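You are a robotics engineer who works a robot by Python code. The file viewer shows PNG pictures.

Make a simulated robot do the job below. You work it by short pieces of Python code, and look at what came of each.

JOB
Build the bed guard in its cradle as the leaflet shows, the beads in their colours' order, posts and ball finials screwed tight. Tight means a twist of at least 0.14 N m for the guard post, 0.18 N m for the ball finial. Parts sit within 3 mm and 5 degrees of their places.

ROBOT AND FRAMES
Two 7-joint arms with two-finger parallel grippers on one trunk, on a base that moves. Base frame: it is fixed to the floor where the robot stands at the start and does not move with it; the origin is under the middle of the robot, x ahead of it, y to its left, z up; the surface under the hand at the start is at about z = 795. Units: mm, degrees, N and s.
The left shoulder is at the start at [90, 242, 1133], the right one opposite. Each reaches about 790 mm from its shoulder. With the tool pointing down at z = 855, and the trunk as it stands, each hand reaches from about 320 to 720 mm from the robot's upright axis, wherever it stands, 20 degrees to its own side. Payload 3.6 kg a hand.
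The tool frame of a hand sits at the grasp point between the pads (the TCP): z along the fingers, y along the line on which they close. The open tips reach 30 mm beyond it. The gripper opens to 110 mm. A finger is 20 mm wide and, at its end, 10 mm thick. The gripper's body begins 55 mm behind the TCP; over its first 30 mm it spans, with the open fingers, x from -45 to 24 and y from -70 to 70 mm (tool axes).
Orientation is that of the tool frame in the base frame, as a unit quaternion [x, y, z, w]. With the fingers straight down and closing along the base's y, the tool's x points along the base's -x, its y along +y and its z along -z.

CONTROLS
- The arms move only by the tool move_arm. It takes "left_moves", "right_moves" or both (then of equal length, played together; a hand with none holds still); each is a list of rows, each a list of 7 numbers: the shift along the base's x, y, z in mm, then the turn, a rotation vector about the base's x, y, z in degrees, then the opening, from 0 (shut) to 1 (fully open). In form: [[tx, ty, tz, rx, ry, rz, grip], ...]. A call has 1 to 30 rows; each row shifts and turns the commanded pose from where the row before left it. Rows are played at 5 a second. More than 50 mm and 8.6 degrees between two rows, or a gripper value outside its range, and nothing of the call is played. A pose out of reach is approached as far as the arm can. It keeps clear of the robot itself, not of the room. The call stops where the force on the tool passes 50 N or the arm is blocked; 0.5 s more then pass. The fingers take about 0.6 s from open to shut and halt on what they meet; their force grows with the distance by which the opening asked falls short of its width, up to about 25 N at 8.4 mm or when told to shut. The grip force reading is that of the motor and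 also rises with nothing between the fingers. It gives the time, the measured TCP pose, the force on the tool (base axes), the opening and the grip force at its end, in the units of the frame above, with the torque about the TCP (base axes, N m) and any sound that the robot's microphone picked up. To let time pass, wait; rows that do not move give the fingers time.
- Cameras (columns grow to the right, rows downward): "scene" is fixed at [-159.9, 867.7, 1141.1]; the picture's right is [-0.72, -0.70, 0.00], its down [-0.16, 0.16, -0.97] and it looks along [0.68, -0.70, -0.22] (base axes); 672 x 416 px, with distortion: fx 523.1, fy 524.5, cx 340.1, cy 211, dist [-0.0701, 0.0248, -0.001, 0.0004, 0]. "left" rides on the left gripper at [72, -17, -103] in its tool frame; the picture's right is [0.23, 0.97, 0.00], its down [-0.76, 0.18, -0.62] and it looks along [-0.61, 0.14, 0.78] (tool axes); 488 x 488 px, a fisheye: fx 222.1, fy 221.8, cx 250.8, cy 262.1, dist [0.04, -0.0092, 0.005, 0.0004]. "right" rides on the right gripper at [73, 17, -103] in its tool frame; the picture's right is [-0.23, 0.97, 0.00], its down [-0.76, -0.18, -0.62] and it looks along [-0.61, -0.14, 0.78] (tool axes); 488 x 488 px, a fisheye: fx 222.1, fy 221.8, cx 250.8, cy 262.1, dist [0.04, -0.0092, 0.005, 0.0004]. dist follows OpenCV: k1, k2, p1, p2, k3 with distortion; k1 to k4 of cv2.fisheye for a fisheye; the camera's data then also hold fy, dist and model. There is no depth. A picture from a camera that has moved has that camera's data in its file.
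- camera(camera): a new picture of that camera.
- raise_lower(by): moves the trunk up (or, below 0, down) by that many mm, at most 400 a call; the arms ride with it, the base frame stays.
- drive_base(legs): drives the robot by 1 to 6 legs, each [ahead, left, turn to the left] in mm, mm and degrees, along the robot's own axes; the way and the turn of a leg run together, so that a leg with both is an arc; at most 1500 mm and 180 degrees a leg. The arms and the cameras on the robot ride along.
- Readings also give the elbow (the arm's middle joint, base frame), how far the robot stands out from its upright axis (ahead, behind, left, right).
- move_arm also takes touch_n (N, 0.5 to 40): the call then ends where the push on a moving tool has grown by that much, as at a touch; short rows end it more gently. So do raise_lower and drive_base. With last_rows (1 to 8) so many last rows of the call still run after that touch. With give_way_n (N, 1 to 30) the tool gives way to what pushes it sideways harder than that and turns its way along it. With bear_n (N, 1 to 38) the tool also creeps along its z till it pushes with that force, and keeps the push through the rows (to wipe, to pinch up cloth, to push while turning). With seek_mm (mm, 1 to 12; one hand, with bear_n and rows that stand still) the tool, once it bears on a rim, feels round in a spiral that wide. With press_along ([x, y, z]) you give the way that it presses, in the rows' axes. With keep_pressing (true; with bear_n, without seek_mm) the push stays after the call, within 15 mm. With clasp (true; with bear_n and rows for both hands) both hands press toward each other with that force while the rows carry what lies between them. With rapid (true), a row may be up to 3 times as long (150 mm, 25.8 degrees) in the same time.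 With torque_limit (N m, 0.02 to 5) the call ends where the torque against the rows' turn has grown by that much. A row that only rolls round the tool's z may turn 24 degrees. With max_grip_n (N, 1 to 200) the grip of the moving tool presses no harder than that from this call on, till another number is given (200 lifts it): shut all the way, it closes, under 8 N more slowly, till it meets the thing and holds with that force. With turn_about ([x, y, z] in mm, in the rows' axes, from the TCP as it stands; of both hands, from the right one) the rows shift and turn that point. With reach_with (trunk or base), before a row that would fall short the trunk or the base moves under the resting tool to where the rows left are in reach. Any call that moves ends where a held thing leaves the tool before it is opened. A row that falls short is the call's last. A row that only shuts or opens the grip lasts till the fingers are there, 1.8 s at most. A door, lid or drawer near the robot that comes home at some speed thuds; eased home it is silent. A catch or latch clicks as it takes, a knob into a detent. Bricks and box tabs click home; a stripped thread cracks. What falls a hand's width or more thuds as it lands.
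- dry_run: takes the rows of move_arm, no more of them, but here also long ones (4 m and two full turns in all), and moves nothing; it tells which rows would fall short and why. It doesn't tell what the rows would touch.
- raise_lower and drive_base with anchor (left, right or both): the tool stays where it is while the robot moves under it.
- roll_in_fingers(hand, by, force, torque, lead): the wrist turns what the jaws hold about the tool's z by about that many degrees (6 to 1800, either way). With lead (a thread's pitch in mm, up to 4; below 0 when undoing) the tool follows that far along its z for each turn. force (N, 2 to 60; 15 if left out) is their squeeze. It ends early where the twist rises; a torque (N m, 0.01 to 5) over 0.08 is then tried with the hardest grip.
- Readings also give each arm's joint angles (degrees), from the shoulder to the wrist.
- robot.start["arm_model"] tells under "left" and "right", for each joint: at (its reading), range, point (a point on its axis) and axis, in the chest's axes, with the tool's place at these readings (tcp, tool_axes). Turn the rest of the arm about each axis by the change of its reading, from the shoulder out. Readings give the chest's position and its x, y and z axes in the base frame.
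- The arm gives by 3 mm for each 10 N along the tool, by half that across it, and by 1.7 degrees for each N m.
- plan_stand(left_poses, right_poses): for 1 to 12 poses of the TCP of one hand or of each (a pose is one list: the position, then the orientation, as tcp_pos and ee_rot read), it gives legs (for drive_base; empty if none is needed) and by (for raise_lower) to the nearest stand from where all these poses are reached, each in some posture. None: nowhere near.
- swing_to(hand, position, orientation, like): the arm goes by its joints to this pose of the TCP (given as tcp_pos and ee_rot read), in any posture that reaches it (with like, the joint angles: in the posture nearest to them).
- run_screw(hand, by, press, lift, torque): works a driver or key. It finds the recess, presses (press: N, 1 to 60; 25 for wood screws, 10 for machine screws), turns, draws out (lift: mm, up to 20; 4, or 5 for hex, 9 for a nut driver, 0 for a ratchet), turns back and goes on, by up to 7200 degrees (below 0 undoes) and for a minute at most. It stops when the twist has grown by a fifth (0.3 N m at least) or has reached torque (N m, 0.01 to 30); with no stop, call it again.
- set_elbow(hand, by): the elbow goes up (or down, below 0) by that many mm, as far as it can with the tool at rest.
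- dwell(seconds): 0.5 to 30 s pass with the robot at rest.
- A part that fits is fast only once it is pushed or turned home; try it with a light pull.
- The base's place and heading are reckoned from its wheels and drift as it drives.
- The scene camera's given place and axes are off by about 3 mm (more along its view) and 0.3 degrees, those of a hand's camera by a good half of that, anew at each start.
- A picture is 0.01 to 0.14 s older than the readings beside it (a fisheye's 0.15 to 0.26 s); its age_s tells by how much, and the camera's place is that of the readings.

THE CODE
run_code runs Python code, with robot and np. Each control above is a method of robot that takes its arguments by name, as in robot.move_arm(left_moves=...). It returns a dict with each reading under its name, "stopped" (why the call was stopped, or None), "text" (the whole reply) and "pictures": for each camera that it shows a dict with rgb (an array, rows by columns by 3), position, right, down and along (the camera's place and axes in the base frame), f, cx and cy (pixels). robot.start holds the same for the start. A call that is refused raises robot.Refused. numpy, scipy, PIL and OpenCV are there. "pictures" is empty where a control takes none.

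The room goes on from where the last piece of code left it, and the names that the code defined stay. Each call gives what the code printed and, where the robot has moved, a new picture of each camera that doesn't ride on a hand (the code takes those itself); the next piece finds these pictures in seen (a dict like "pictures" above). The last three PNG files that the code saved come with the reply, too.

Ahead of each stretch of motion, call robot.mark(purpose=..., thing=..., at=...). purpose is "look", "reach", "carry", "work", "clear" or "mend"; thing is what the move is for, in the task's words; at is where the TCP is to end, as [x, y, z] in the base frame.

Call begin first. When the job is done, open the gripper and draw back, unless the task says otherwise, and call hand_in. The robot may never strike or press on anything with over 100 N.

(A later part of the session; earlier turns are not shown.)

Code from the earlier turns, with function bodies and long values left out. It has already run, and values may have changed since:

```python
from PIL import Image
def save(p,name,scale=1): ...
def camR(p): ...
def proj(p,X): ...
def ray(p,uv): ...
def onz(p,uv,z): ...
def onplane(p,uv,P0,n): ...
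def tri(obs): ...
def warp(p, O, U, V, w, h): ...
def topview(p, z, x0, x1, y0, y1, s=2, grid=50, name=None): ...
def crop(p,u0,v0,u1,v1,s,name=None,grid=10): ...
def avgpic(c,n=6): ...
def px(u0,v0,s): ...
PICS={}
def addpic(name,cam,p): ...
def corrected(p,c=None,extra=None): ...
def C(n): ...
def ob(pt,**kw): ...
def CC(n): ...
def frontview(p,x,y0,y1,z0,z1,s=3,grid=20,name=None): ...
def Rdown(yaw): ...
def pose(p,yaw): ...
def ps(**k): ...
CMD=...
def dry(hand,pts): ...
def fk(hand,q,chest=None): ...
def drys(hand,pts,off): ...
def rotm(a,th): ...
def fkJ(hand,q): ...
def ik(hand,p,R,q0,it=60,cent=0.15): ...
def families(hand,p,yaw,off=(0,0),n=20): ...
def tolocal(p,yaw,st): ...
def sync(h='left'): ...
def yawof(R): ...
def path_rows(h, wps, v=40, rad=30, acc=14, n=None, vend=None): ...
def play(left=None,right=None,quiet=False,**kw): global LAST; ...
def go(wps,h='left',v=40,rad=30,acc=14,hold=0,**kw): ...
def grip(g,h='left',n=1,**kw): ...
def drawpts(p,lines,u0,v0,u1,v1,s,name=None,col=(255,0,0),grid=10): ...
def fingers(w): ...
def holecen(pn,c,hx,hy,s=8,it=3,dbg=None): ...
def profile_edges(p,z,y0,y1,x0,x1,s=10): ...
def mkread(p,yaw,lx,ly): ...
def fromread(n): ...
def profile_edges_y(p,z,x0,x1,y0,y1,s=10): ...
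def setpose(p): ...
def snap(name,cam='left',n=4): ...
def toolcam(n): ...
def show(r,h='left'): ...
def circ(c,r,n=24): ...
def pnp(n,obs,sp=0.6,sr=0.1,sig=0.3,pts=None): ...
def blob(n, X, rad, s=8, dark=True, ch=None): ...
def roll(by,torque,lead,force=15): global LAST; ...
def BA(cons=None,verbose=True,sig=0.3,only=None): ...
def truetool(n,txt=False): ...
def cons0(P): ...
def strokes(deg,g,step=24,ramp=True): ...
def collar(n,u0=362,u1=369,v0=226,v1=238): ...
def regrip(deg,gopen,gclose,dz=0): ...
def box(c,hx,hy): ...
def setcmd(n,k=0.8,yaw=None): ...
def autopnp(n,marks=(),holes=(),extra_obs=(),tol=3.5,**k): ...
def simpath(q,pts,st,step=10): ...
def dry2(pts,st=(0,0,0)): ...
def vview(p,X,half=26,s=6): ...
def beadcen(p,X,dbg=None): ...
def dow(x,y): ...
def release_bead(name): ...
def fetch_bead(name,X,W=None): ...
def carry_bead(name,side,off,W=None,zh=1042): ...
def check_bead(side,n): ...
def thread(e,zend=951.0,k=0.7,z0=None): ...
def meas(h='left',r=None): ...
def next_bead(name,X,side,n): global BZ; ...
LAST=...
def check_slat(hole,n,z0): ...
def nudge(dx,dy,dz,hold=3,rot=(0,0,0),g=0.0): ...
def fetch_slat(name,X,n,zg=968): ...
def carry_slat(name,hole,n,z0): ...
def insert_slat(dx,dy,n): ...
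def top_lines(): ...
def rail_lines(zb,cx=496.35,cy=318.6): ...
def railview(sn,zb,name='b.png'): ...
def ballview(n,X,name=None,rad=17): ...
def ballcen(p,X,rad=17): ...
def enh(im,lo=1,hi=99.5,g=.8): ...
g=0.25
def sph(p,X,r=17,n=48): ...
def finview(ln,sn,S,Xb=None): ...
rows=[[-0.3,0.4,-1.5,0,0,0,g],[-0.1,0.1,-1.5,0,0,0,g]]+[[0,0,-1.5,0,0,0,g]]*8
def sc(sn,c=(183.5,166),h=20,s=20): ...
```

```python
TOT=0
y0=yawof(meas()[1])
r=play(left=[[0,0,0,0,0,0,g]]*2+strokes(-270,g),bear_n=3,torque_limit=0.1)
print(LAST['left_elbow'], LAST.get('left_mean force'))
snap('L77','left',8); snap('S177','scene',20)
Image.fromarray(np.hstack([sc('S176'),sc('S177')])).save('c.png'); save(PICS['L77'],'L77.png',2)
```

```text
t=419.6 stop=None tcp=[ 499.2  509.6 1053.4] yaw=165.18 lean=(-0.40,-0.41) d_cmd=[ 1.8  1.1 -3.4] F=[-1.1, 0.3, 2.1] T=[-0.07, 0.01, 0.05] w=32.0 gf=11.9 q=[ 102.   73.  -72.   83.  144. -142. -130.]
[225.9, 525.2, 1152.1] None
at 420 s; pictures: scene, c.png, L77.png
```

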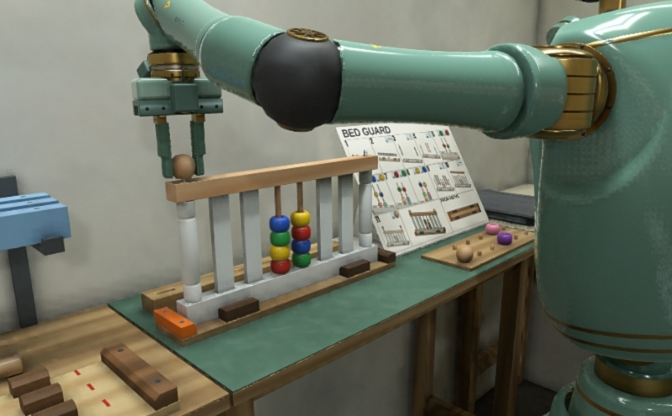

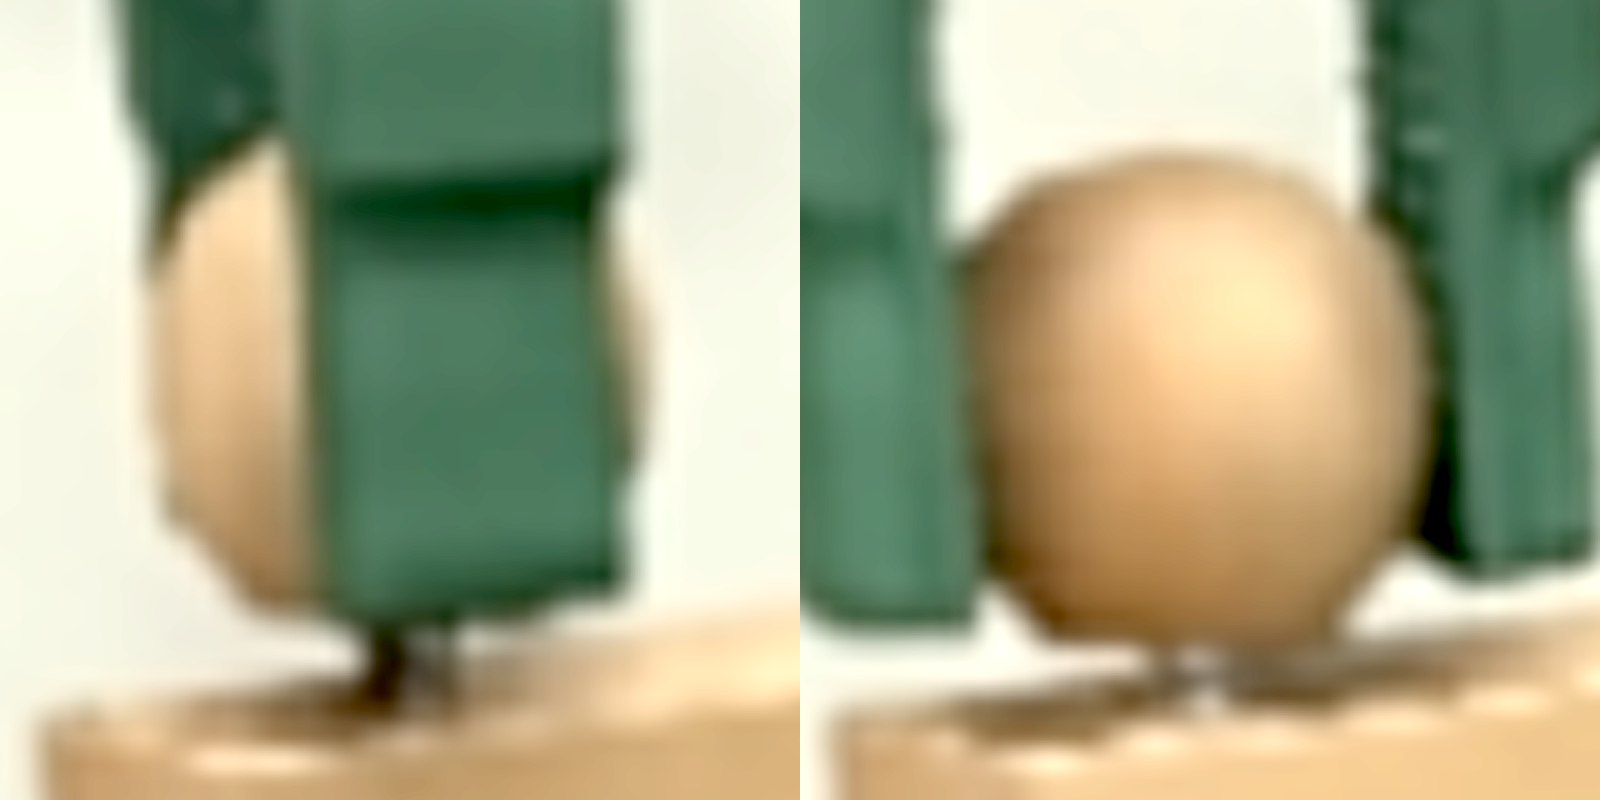

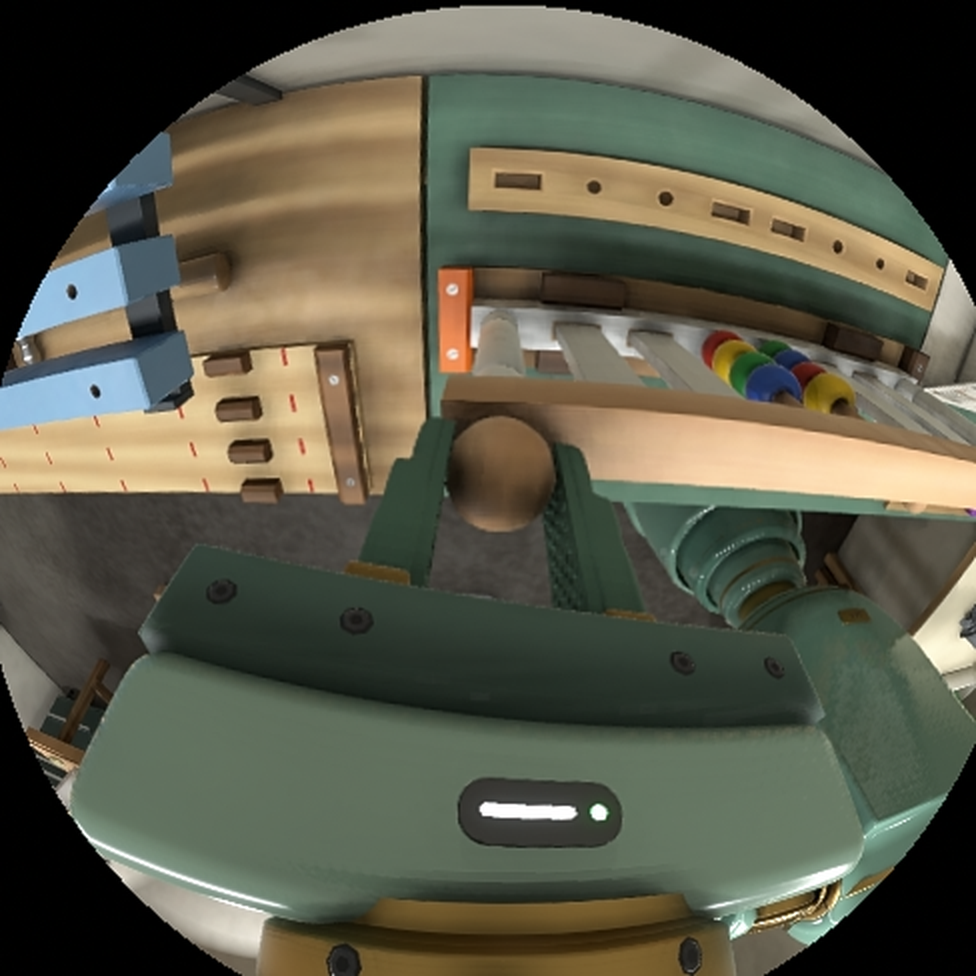

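```python
from scipy.ndimage import map_coordinates,gaussian_filter
def balltop(sn,S,z0):
    p=C(sn); zs=np.arange(z0-6,z0+6,0.05); out=[]
    d=np.array(S[:2])-p['position'][:2]; d/=np.linalg.norm(d); n=np.array([d[1],-d[0]])
    im=PICS[sn]['rgb'].astype(float); ch=im[...,0]-im[...,2]
    for o in (-3,-1.5,0,1.5,3):
        X=np.c_[np.full(len(zs),S[0]+o*n[0]),np.full(len(zs),S[1]+o*n[1]),zs]; uv=proj(p,X)
        pr=map_coordinates(ch,[uv[:,1],uv[:,0]],order=3); lo,hi=pr[-30:].mean(),pr[:30].mean()
        k=np.where(pr>(lo+hi)/2)[0].max(); out.append(zs[k]+(17.3-np.sqrt(17.3**2-o*o)))
    return np.mean(out)
SL=[496.5,508.2]
print('top',balltop('S177',SL,1051))
TOT=270; go_=0.40
for i in range(2):
    regrip(270,go_,g,dz=0.5)
    r=play(left=strokes(-270,g),bear_n=3,torque_limit=0.1); TOT+=270
    n=f'S178{i}'; snap(n,'scene',20); print(TOT,'top',balltop(n,SL,1050),LAST['left_elbow'])
    if r['stopped']: break
Image.fromarray(np.hstack([sc('S177'),sc(n)])).save('c.png')
```

```text
top 1053.450901060093
t=423.8 stop=None tcp=[ 499.   508.1 1051.8] yaw=75.14 lean=(-0.32,0.04) d_cmd=[-0.2 -1.5 -2.1] F=[-0.9, -0.4, 0.5] T=[-0.04, -0.06, 0.04] w=33.3 gf=15.4 q=[ 132.   73. -111.   83.  141. -124.  128.]
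t=426.9 stop=None tcp=[ 497.7  509.7 1052.3] yaw=164.83 lean=(-0.14,-0.21) d_cmd=[-1.5  0.1 -1.6] F=[-0.6, 0.8, 2.8] T=[0.01, 0.0, 0.03] w=33.3 gf=15.7 q=[  94.   72.  -61.   84.  144. -146. -127.]
540 top 1052.6409010600928 [225.6, 523.5, 1139.1]
t=431.1 stop=None tcp=[ 498.6  507.  1051.9] yaw=75.46 lean=(-0.30,0.20) d_cmd=[ 0.9 -2.7 -0.9] F=[0.1, 0.4, 0.3] T=[0.01, -0.04, 0.0] w=31.9 gf=11.8 q=[ 123.   74. -100.   84.  140. -128.  131.]
t=434.2 stop=None tcp=[ 496.6  507.8 1049.1] yaw=164.83 lean=(-0.26,-0.20) d_cmd=[-1.1 -1.9 -3.7] F=[-1.0, 1.9, 4.4] T=[0.01, 0.04, 0.01] w=32.5 gf=11.2 q=[  86.   71.  -51.   84.  146. -152. -122.]
810 top 1051.6809010600937 [232.8, 524.3, 1127.3]
at 434 s; pictures: scene, c.png
```

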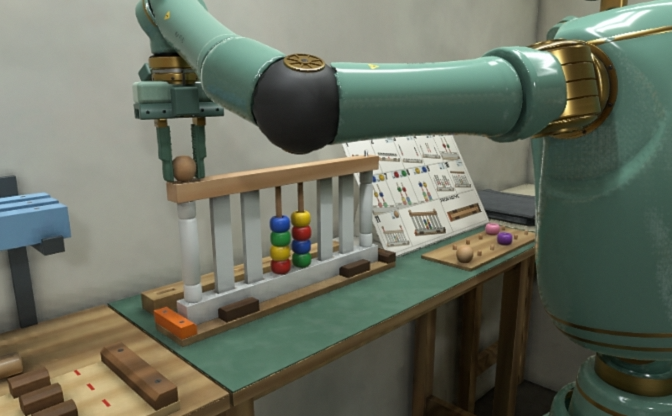

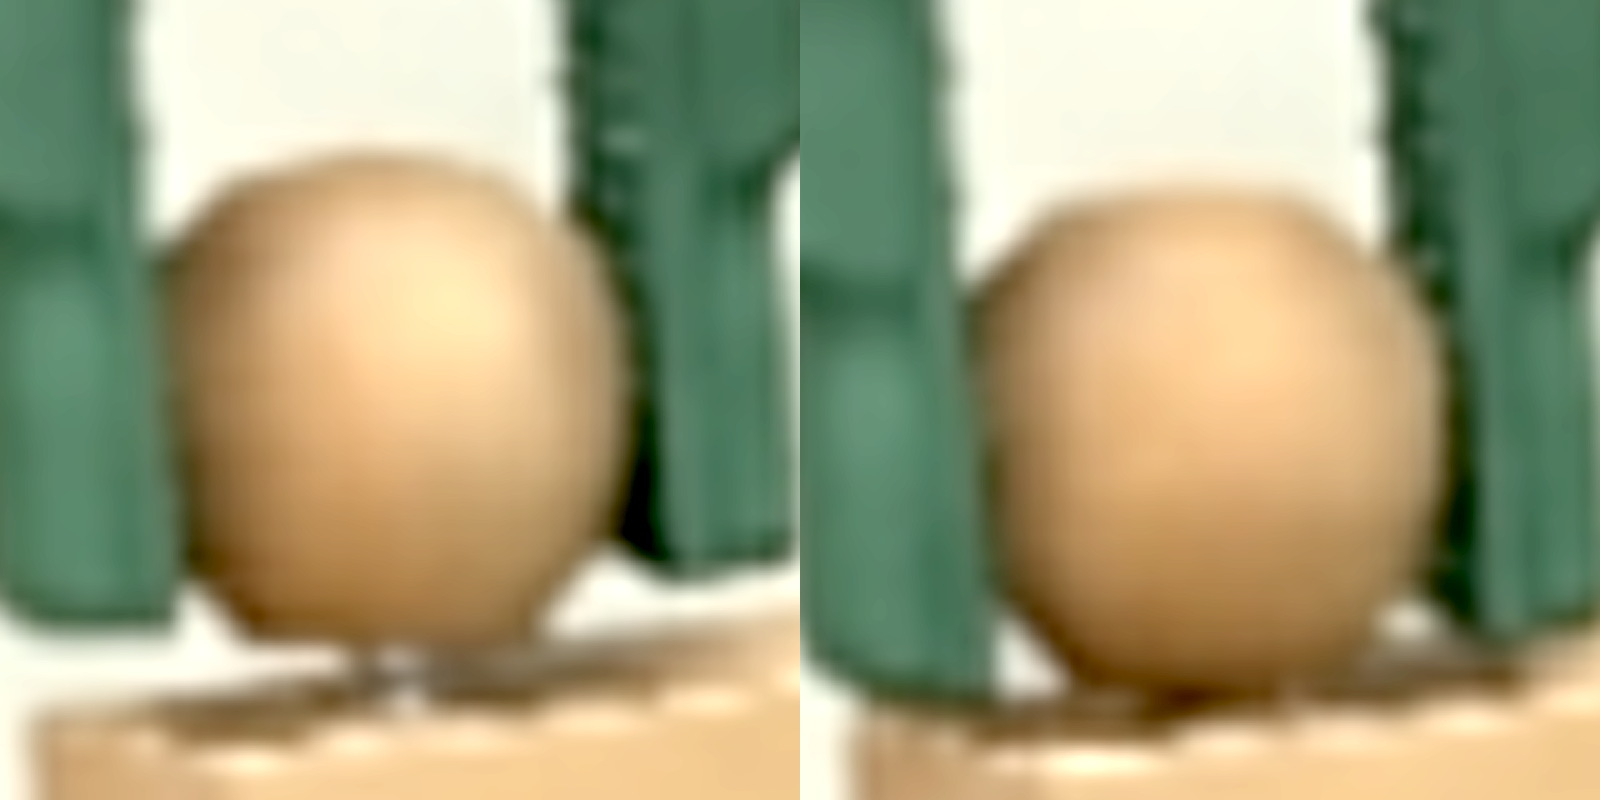

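```python
regrip(272,go_,g,dz=3.0)
r=play(left=strokes(-250,g),bear_n=2.5,torque_limit=0.09); TOT+=250
n='S179'; snap(n,'scene',20); print(TOT,'top',balltop(n,SL,1049),LAST['left_elbow'])
Image.fromarray(np.hstack([sc('S1781'),sc(n)])).save('c.png')
```

```text
t=438.4 stop=None tcp=[ 499.1  507.4 1048.2] yaw=77.09 lean=(-0.32,0.04) d_cmd=[ 2.5 -0.4 -3.9] F=[0.5, -1.4, -0.9] T=[0.0, 0.01, 0.05] w=33.5 gf=15.9 q=[ 120.   74.  -96.   84.  140. -129.  133.]
t=441.2 stop=None tcp=[ 498.5  508.7 1047.3] yaw=-173.01 lean=(-0.09,-0.46) d_cmd=[ 1.9  0.9 -4.8] F=[-0.2, -0.1, 1.6] T=[-0.01, -0.04, 0.03] w=33.5 gf=15.7 q=[  86.   71.  -51.   84.  144. -150. -102.]
1060 top 1050.3509010600942 [230.4, 522.2, 1127.4]
at 441 s; pictures: scene, c.png
```

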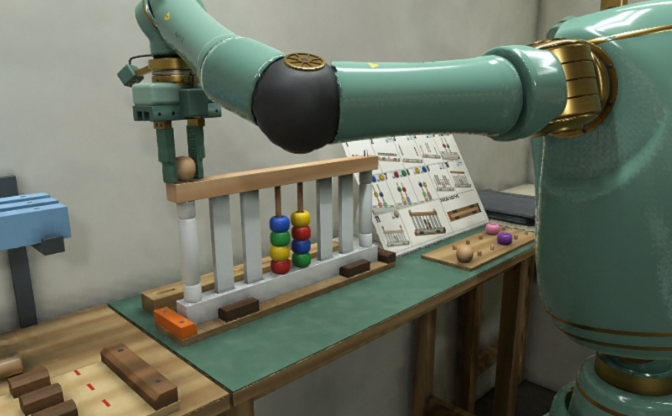

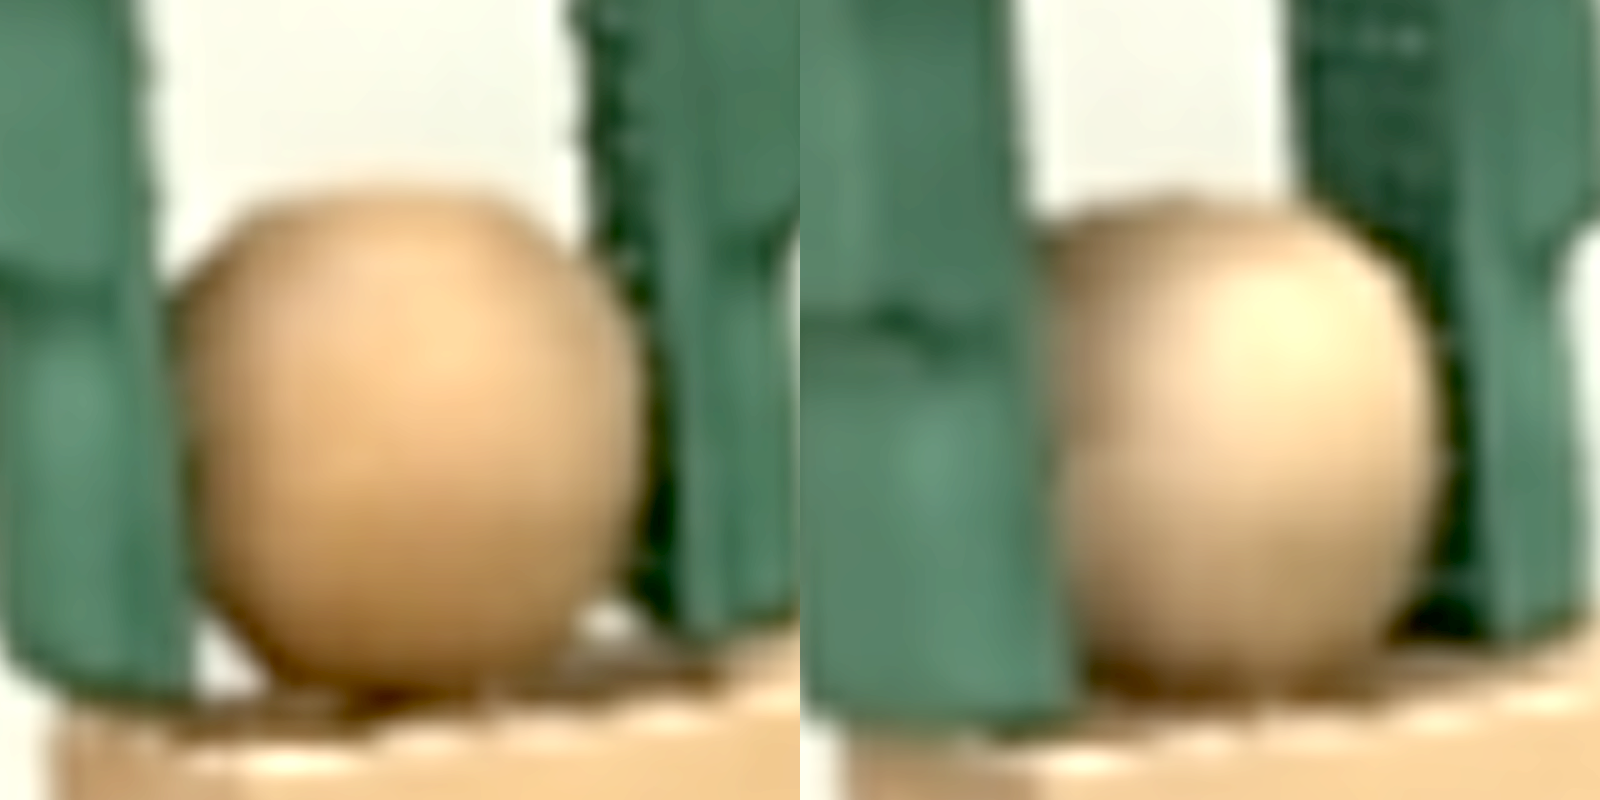

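```python
def regrip2(deg,gopen,gclose,dz,dx=0,dy=0):
    st=strokes(deg,gopen); 
    rows=[[0,0,dz*.4,0,0,0,gopen]]+st+[[0,0,0,0,0,0,gclose],[0,0,0,0,0,0,gclose]]
    rows[1][2]=dz*.6; rows[2][0]=dx; rows[2][1]=dy
    return play(left=rows)
regrip2(250,go_,g,5.0)
r=play(left=strokes(-250,g,step=20),bear_n=2,torque_limit=0.08); TOT+=250
n='S180'; snap(n,'scene',20); print(TOT,'top',balltop(n,SL,1049),LAST['left_elbow'])
Image.fromarray(np.hstack([sc('S179'),sc(n)])).save('c.png')
```

```text
Traceback (most recent call last):
  File "code117", line 6, in <module>
    regrip2(250,go_,g,5.0)
    ~~~~~~~^^^^^^^^^^^^^^^
  File "code117", line 5, in regrip2
    return play(left=rows)
  File "code14", line 50, in play
    r=robot.move_arm(**a,**kw); LAST=r
Refused: row 2 steps farther than a row can; nothing moved
at 441 s; pictures: scene
```

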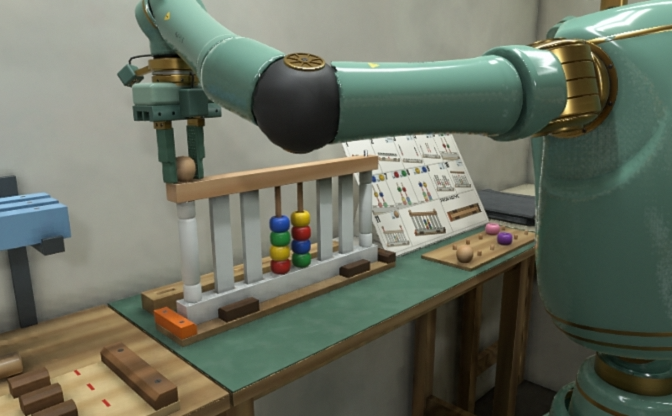

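```python
def regrip2(deg,gopen,gclose,dz,dx=0,dy=0):
    rows=[[0,0,dz*.2,0,0,0,gopen],[dx,dy,dz*.8,0,0,8,gopen]]+strokes(deg-8,gopen)+[[0,0,0,0,0,0,gclose],[0,0,0,0,0,0,gclose]]
    return play(left=rows)
regrip2(250,go_,g,5.0)
r=play(left=strokes(-250,g,step=20),bear_n=2,torque_limit=0.08); TOT+=250
n='S180'; snap(n,'scene',20); print(TOT,'top',balltop(n,SL,1049),LAST['left_elbow'])
Image.fromarray(np.hstack([sc('S179'),sc(n)])).save('c.png')
```

```text
t=446.0 stop=None tcp=[ 497.8  508.3 1053.1] yaw=77.34 lean=(0.02,0.16) d_cmd=[-0.7 -0.4  0.8] F=[-0.1, 1.7, 0.4] T=[0.02, -0.05, -0.01] w=33.5 gf=15.3 q=[ 119.   74.  -95.   84.  140. -129.  134.]
t=449.2 stop=None tcp=[ 498.8  508.1 1051.2] yaw=-172.89 lean=(0.01,-0.11) d_cmd=[ 0.3 -0.6 -1.1] F=[-1.3, 0.6, 0.3] T=[-0.08, -0.04, 0.05] w=33.5 gf=14.9 q=[  85.   70.  -50.   84.  145. -152. -100.]
1310 top 1049.3309010600951 [231.9, 523.4, 1125.6]
at 449 s; pictures: scene, c.png
```

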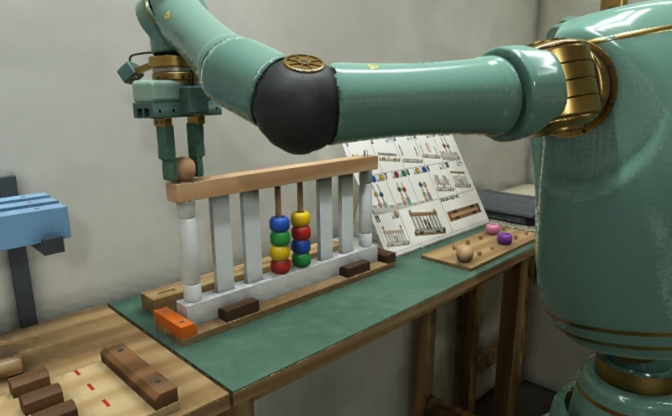

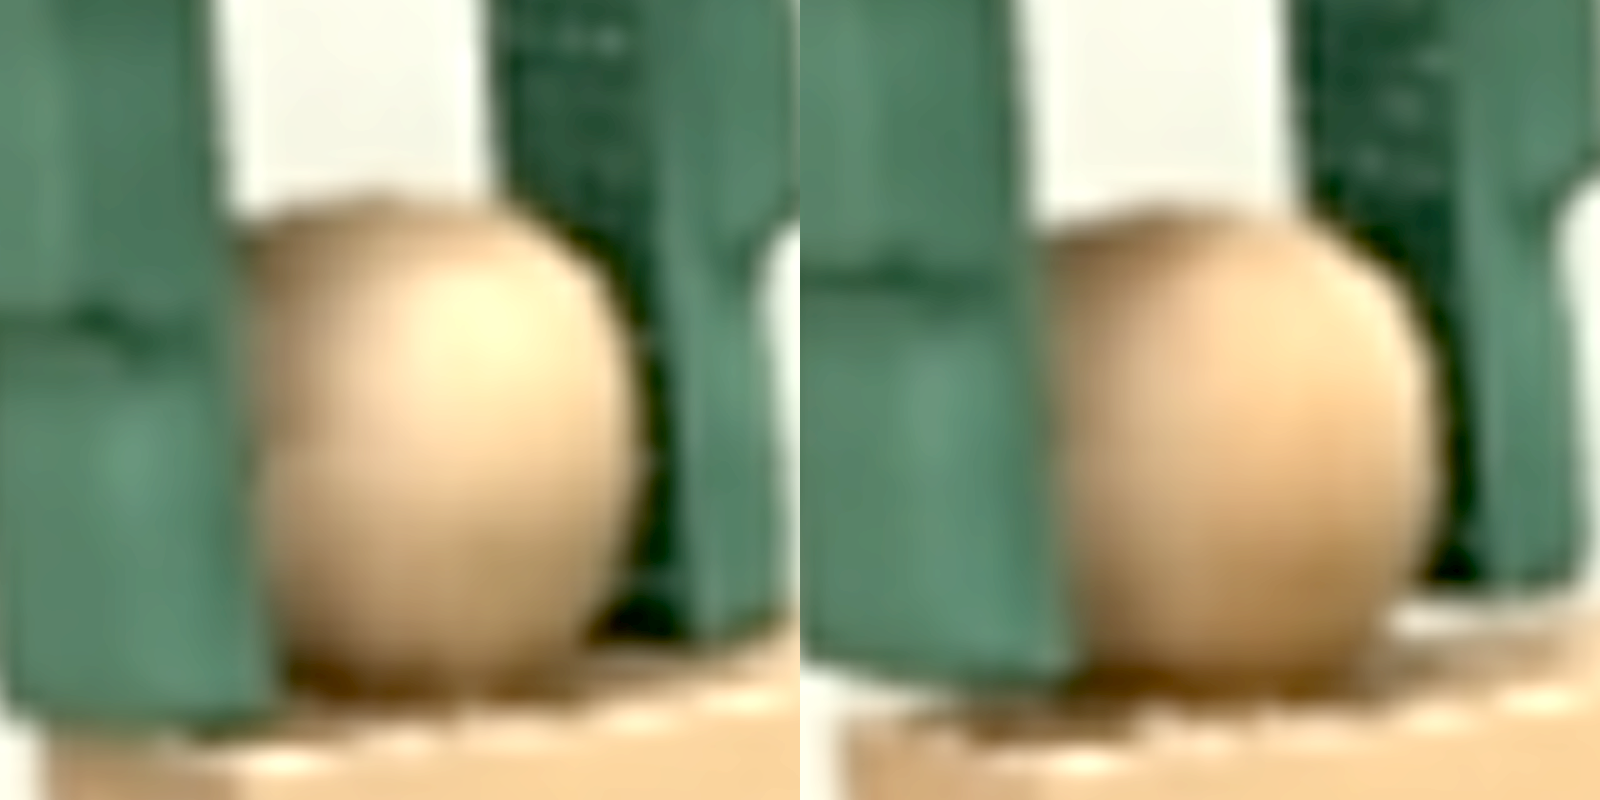

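```python
regrip2(250,go_,g,0.5)
y0=yawof(meas()[1])
r=play(left=strokes(-250,g,step=13),bear_n=2,torque_limit=0.08)
d=(y0-yawof(meas()[1]))%360; TOT+=d
n='S181'; snap(n,'scene',20); print(d,TOT,'top',balltop(n,SL,1048),LAST['left_elbow'])
Image.fromarray(np.hstack([sc('S180'),sc(n)])).save('c.png')
```

```text
t=453.7 stop=None tcp=[ 498.5  508.5 1051. ] yaw=77.18 lean=(-0.14,0.18) d_cmd=[-0.3  0.4 -0.7] F=[-0.8, 0.9, 1.7] T=[0.03, 0.02, -0.01] w=33.4 gf=15.3 q=[ 118.   74.  -94.   83.  140. -129.  133.]
t=458.6 stop=stopped in row 21 (left hand): the torque grew by the amount asked; the commanded pose is now the measured one tcp=[ 498.3  508.1 1049.2] yaw=-167.48 lean=(-0.09,-0.24) d_cmd=[-0.5  0.  -2.5] F=[-1.1, -0.3, 1.3] T=[0.03, 0.03, -0.09] w=32.1 gf=11.8 q=[  85.   70.  -51.   83.  144. -151.  -96.]
244.6606811986818 1554.6606811986817 top 1049.1209010600944 [230.7, 524.7, 1128.6]
at 459 s; pictures: scene, c.png
```

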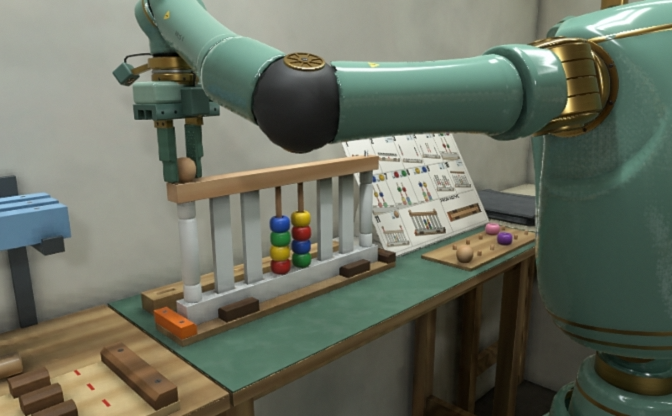

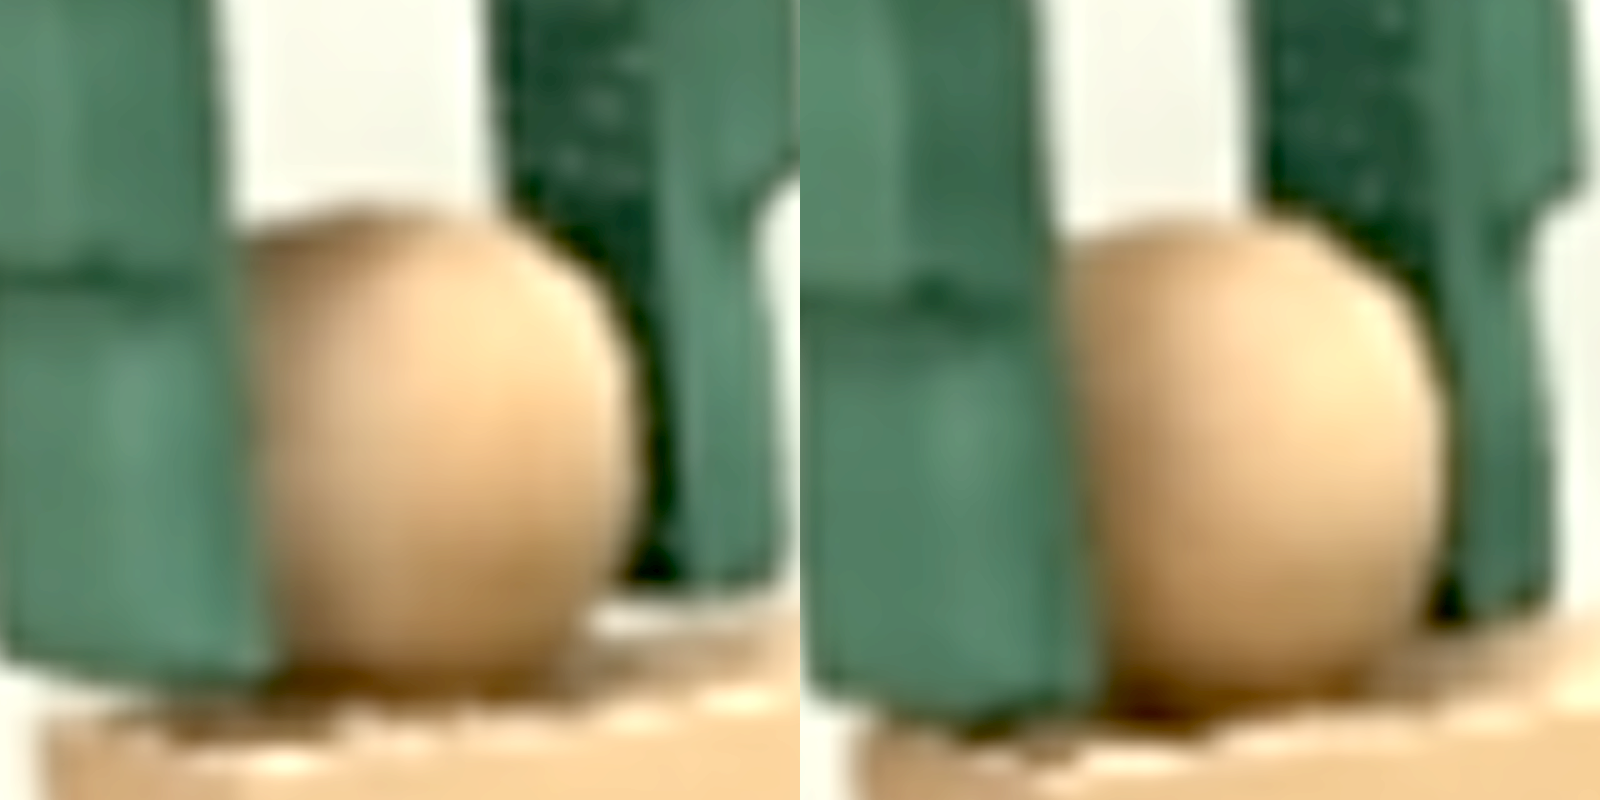

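```python
def tz(n=12):
    T=[]
    for i in range(n):
        r=robot.camera(camera='right')
        if 'left_torque' not in r: return None
        T.append(r['left_torque'])
    return np.round(np.mean(T,0),3),np.round(np.std(T,0),3)
play(left=[[0,0,0,0,0,0,0]]+[[0,0,0,0,0,-1.5,0]]*8+[[0,0,0,0,0,0,0]])
print(tz())
```

```text
t=460.9 stop=None tcp=[ 497.8  507.8 1049.2] yaw=-178.85 lean=(-0.11,-0.23) d_cmd=[-0.5 -0.3  0. ] F=[-0.1, 0.7, -0.3] T=[0.01, -0.01, 0.24] w=31.6 gf=24.8 q=[  89.   72.  -56.   84.  143. -147. -110.]
None
at 461 s; pictures: scene
```

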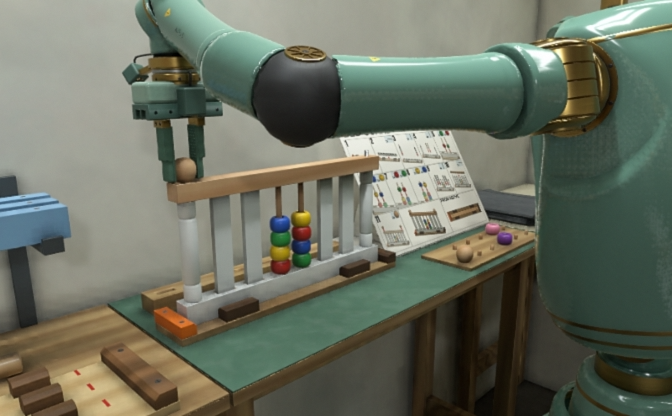

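```python
play(left=[[0,0,0,0,0,-1.0,0]]*3+[[0,0,0,0,0,0,0]]*1)
r=robot.dwell(seconds=0.5); LAST=r; show(r)
snap('L82','left',10); snap('S182','scene',20); save(PICS['L82'],'L82.png',2)
Image.fromarray(np.hstack([sc('S181'),sc('S182')])).save('c.png')
```

```text
t=461.8 stop=None tcp=[ 498.   507.7 1049.2] yaw=178.51 lean=(-0.23,-0.34) d_cmd=[-0.3 -0.4  0. ] F=[0.3, -1.2, 0.2] T=[-0.07, 0.01, 0.22] w=31.6 gf=24.3 q=[  88.   71.  -55.   83.  143. -148. -112.]
t=462.3 stop=None tcp=[ 498.   507.7 1049.2] yaw=178.40 lean=(-0.12,-0.34) d_cmd=[-0.3 -0.4  0. ] F=[0.5, -0.9, 0.5] T=[0.03, -0.13, 0.14] w=31.6 gf=24.0 q=[  88.   71.  -55.   84.  143. -148. -112.]
at 462 s; pictures: scene, L82.png, c.png
```

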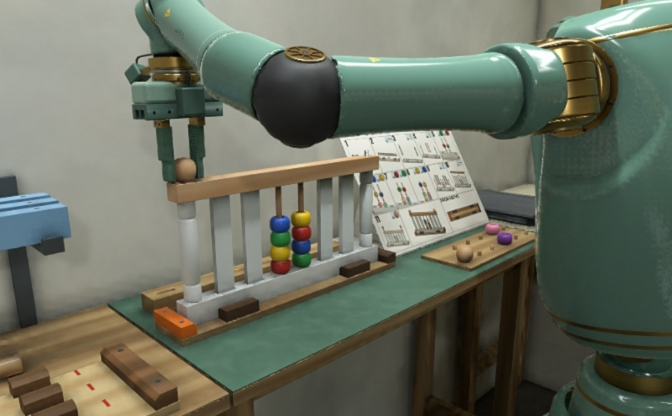

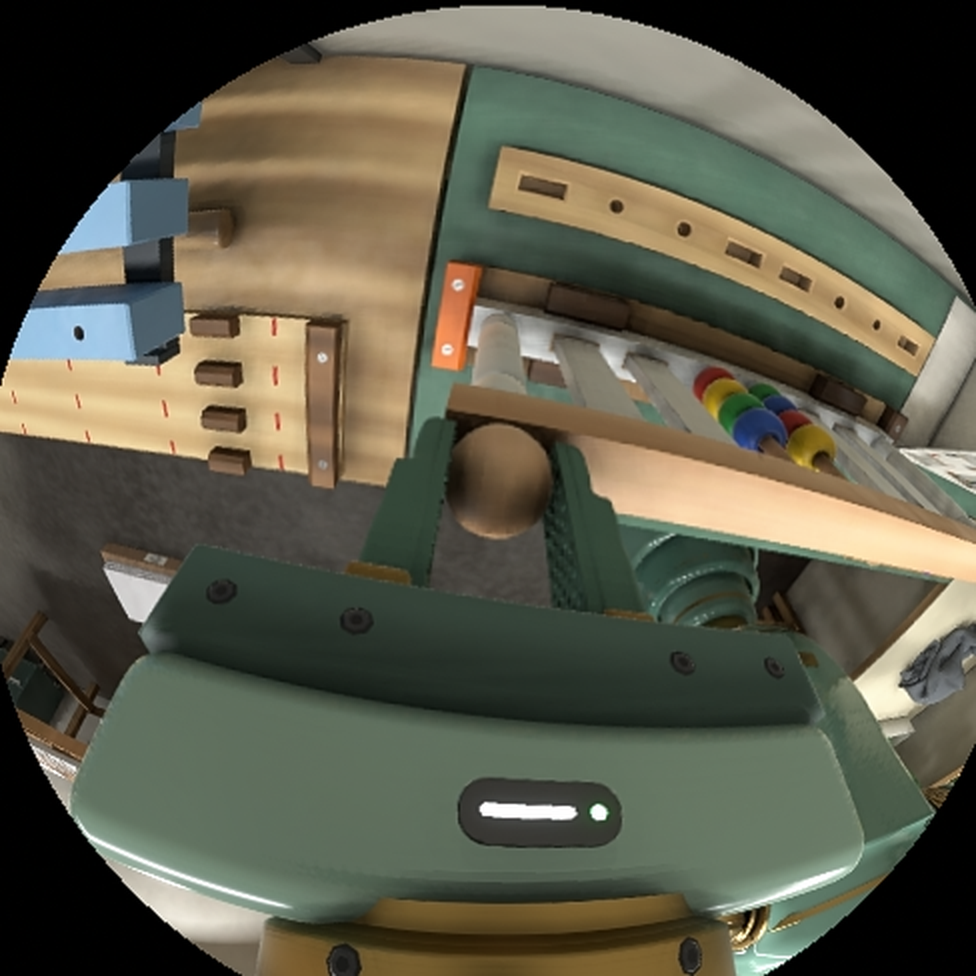

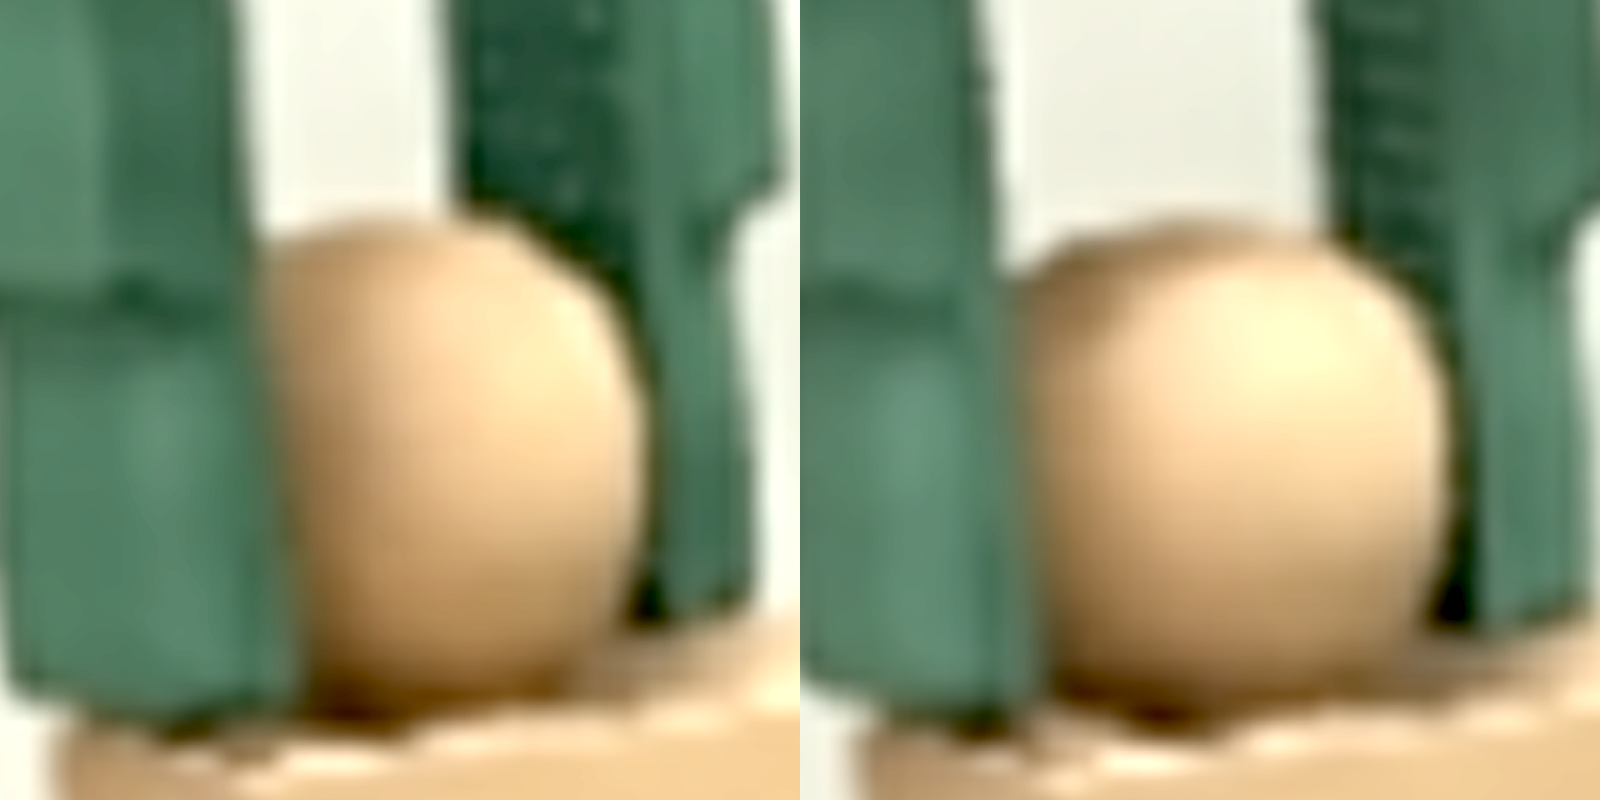

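```python
play(left=[[0,0,0,0,0,-1.5,0]]*6)
def rd(n=2):
    global LAST
    for i in range(n):
        r=robot.dwell(seconds=0.5); LAST=r; print(r['time_s'],r['left_torque'],r['left_ft_force'],r['left_gripper_width'],r['left_finger_force'],round(yawof(meas()[1]),2))
rd(2)
```

```text
t=463.9 stop=None tcp=[ 498.9  508.5 1051.4] yaw=169.67 lean=(-0.36,-0.20) d_cmd=[0.6 0.4 2.2] F=[-0.6, -0.8, -0.3] T=[-0.01, -0.01, 0.46] w=31.6 gf=24.5 q=[  89.   71.  -56.   83.  143. -147. -122.]
464.4 [-0.02, 0.11, 0.33] [-1.2, -0.6, 0.0] 31.6 24.5 169.56
464.9 [-0.01, -0.07, 0.26] [0.0, -2.7, 0.8] 31.6 24.3 169.44
at 465 s; pictures: scene
```

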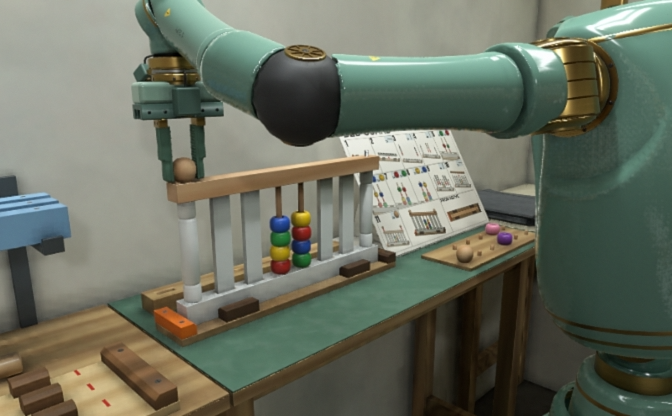

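```python
print([l for l in LAST['text'].split('\n') if not l.startswith(('left_','right_'))])
sync('left')
print(CMD['left'][0],yawof(CMD['left'][1]))
```

```text
['time_s: 464.9', 'trunk travel left (down, up): [-260.0, 503.0]', 'robot x, y, heading: [27.0, -8.5, 0.4]', 'stands out: [581.0, 296.0, 595.0, 621.0]', 'chest position: [90.1, -6.1, 1147.4]', 'chest axes: [[0.9825, 0.0067, -0.1861], [-0.0068, 1.0, 0.0001], [0.1861, 0.0011, 0.9825]]']
[ 498.8  508.5 1051.4] 169.444459789486
at 465 s; pictures: none, as the robot has not moved
```

```python
robot.mark(purpose='clear',thing='ball finial',at=[498,508,1098])
grip(0.5)
robot.mark(purpose='reach',thing='ball finial',at=[362,-19.6,838])
wps=[([498,508,1102],178,0.5),([395,200,1092],-115,0.5),([362,-19.6,1000],-80,0.5),([362,-19.6,885],-75,0.5)]
rows=path_rows('left',wps,46,[25,80,60],15); print(len(rows))
P=CMD['left'][0]+np.cumsum(np.array(rows)[:,:3],0); print(np.round(np.c_[P,np.cumsum(np.array(rows)[:,5])+169.4]).astype(int).tolist())
play(left=rows+[[0,0,0,0,0,0,.5]]*3)
print(LAST['left_elbow'])
snap('L83','left',12); snap('S183','scene',20); save(PICS['L83'],'L83.png',2); save(PICS['S183'],'S183.png',2)
print(ballcen(C('L83'),[362,-19.6,818.2]))
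```

```text
t=465.5 stop=None tcp=[ 500.   508.5 1049.7] yaw=168.86 lean=(-0.38,-0.31) d_cmd=[ 1.2  0.  -1.7] F=[-0.1, -0.2, -0.5] T=[-0.02, -0.03, 0.01] w=54.8 gf=0.1 q=[  89.   71.  -56.   83.  143. -148. -122.]
20
[[499, 508, 1061, 171], [498, 507, 1086, 175], [491, 486, 1101, 183], [478, 447, 1100, 191], [465, 408, 1099, 200], [452, 369, 1097, 208], [439, 330, 1096, 217], [426, 292, 1095, 225], [413, 253, 1093, 233], [402, 214, 1088, 242], [393, 174, 1078, 249], [385, 133, 1064, 256], [379, 93, 1047, 262], [373, 53, 1030, 268], [367, 14, 1011, 275], [363, -13, 977, 281], [362, -20, 939, 283], [362, -20, 910, 284], [362, -20, 892, 285], [362, -20, 885, 285]]
t=470.2 stop=None tcp=[361.6 -20.2 885.3] yaw=-75.71 lean=(0.21,0.27) d_cmd=[-0.4 -0.6  0.3] F=[-0.5, -0.4, 0.7] T=[-0.04, -0.01, -0.03] w=54.8 gf=0.0 q=[ 117.    4. -114.  118.  114.  -74.   54.]
[415.0, 232.4, 1208.9]
(array([363.51240164, -20.03776481, 818.2       ]), np.float64(34.832053190345405))
at 470 s; pictures: scene, L83.png, S183.png
```

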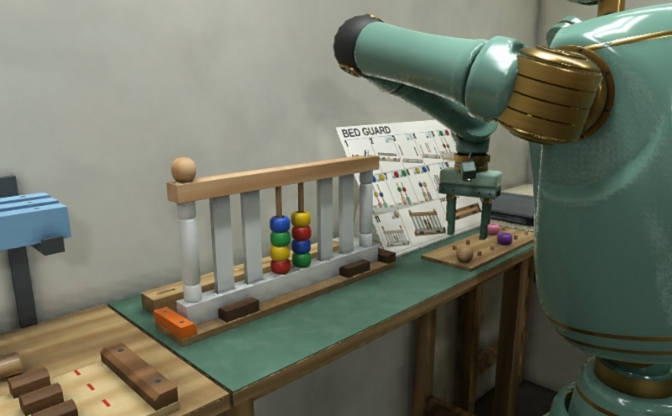

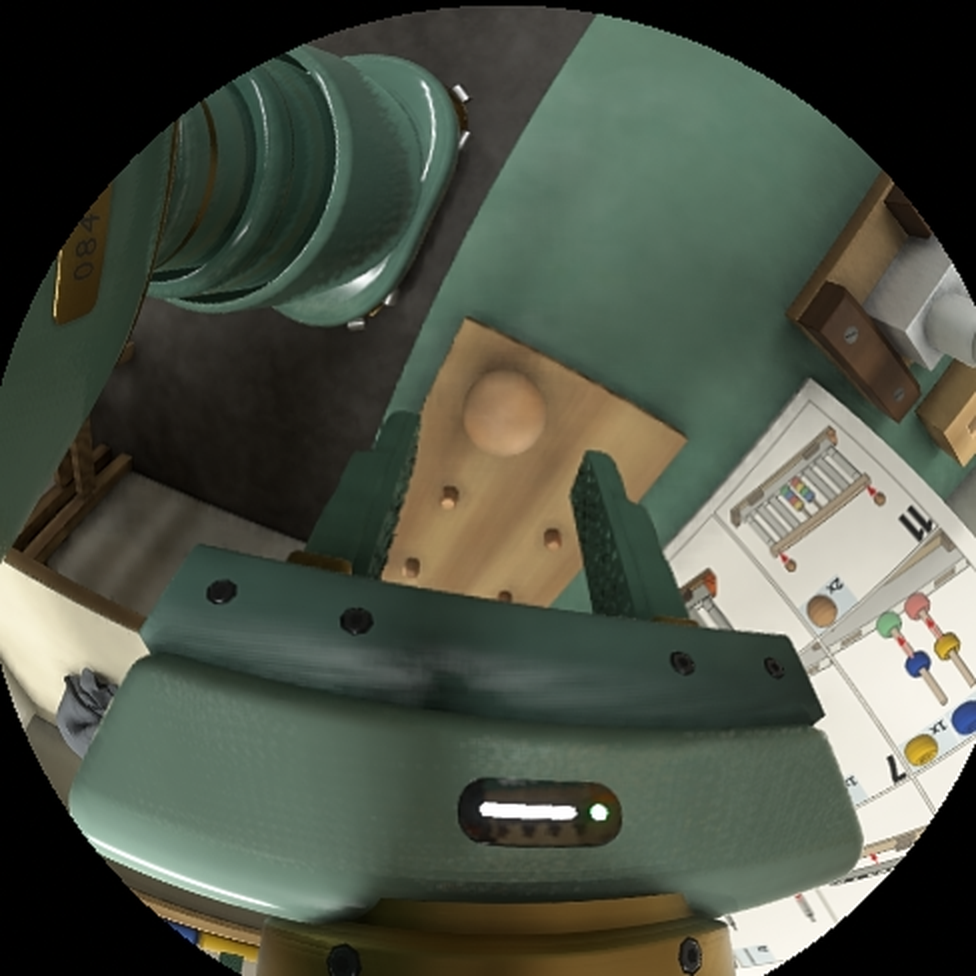

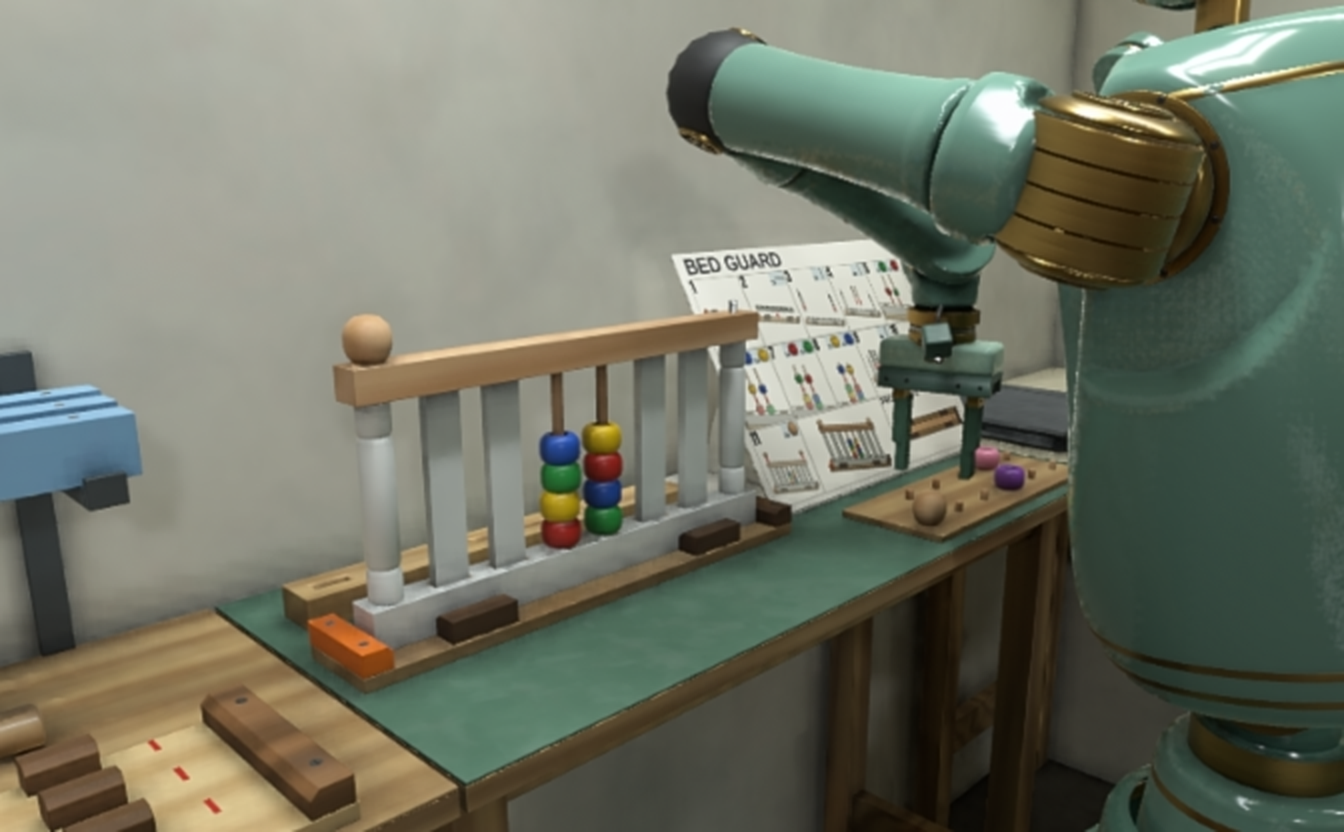

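```python
c=CMD['left'][0]
go([([c[0]+1.6,c[1]+0.3,838.3],-75,0.42)],v=16,acc=8,hold=3)
snap('L84','left',12); snap('S184','scene',12)
X,d=ballcen(C('L84'),[363,-20,818.6]); t,R=meas(); print(X,d,'in tool',R.inv().apply(X-t))
ballview('L84',X,'b.png',17.5)
```

```text
t=471.9 stop=None tcp=[363.4 -18.8 837.9] yaw=-75.78 lean=(0.12,0.34) d_cmd=[-0.2  0.5 -0.4] F=[0.4, -0.2, 0.6] T=[-0.04, 0.01, 0.01] w=45.7 gf=0.0 q=[ 110.    2. -118.  115.  107.  -72.   55.]
[363.57421318 -19.54344046 818.6       ] 35.5031111615537 in tool [-0.86504991 -0.08143679 19.29554639]
at 472 s; pictures: scene, b.png
```

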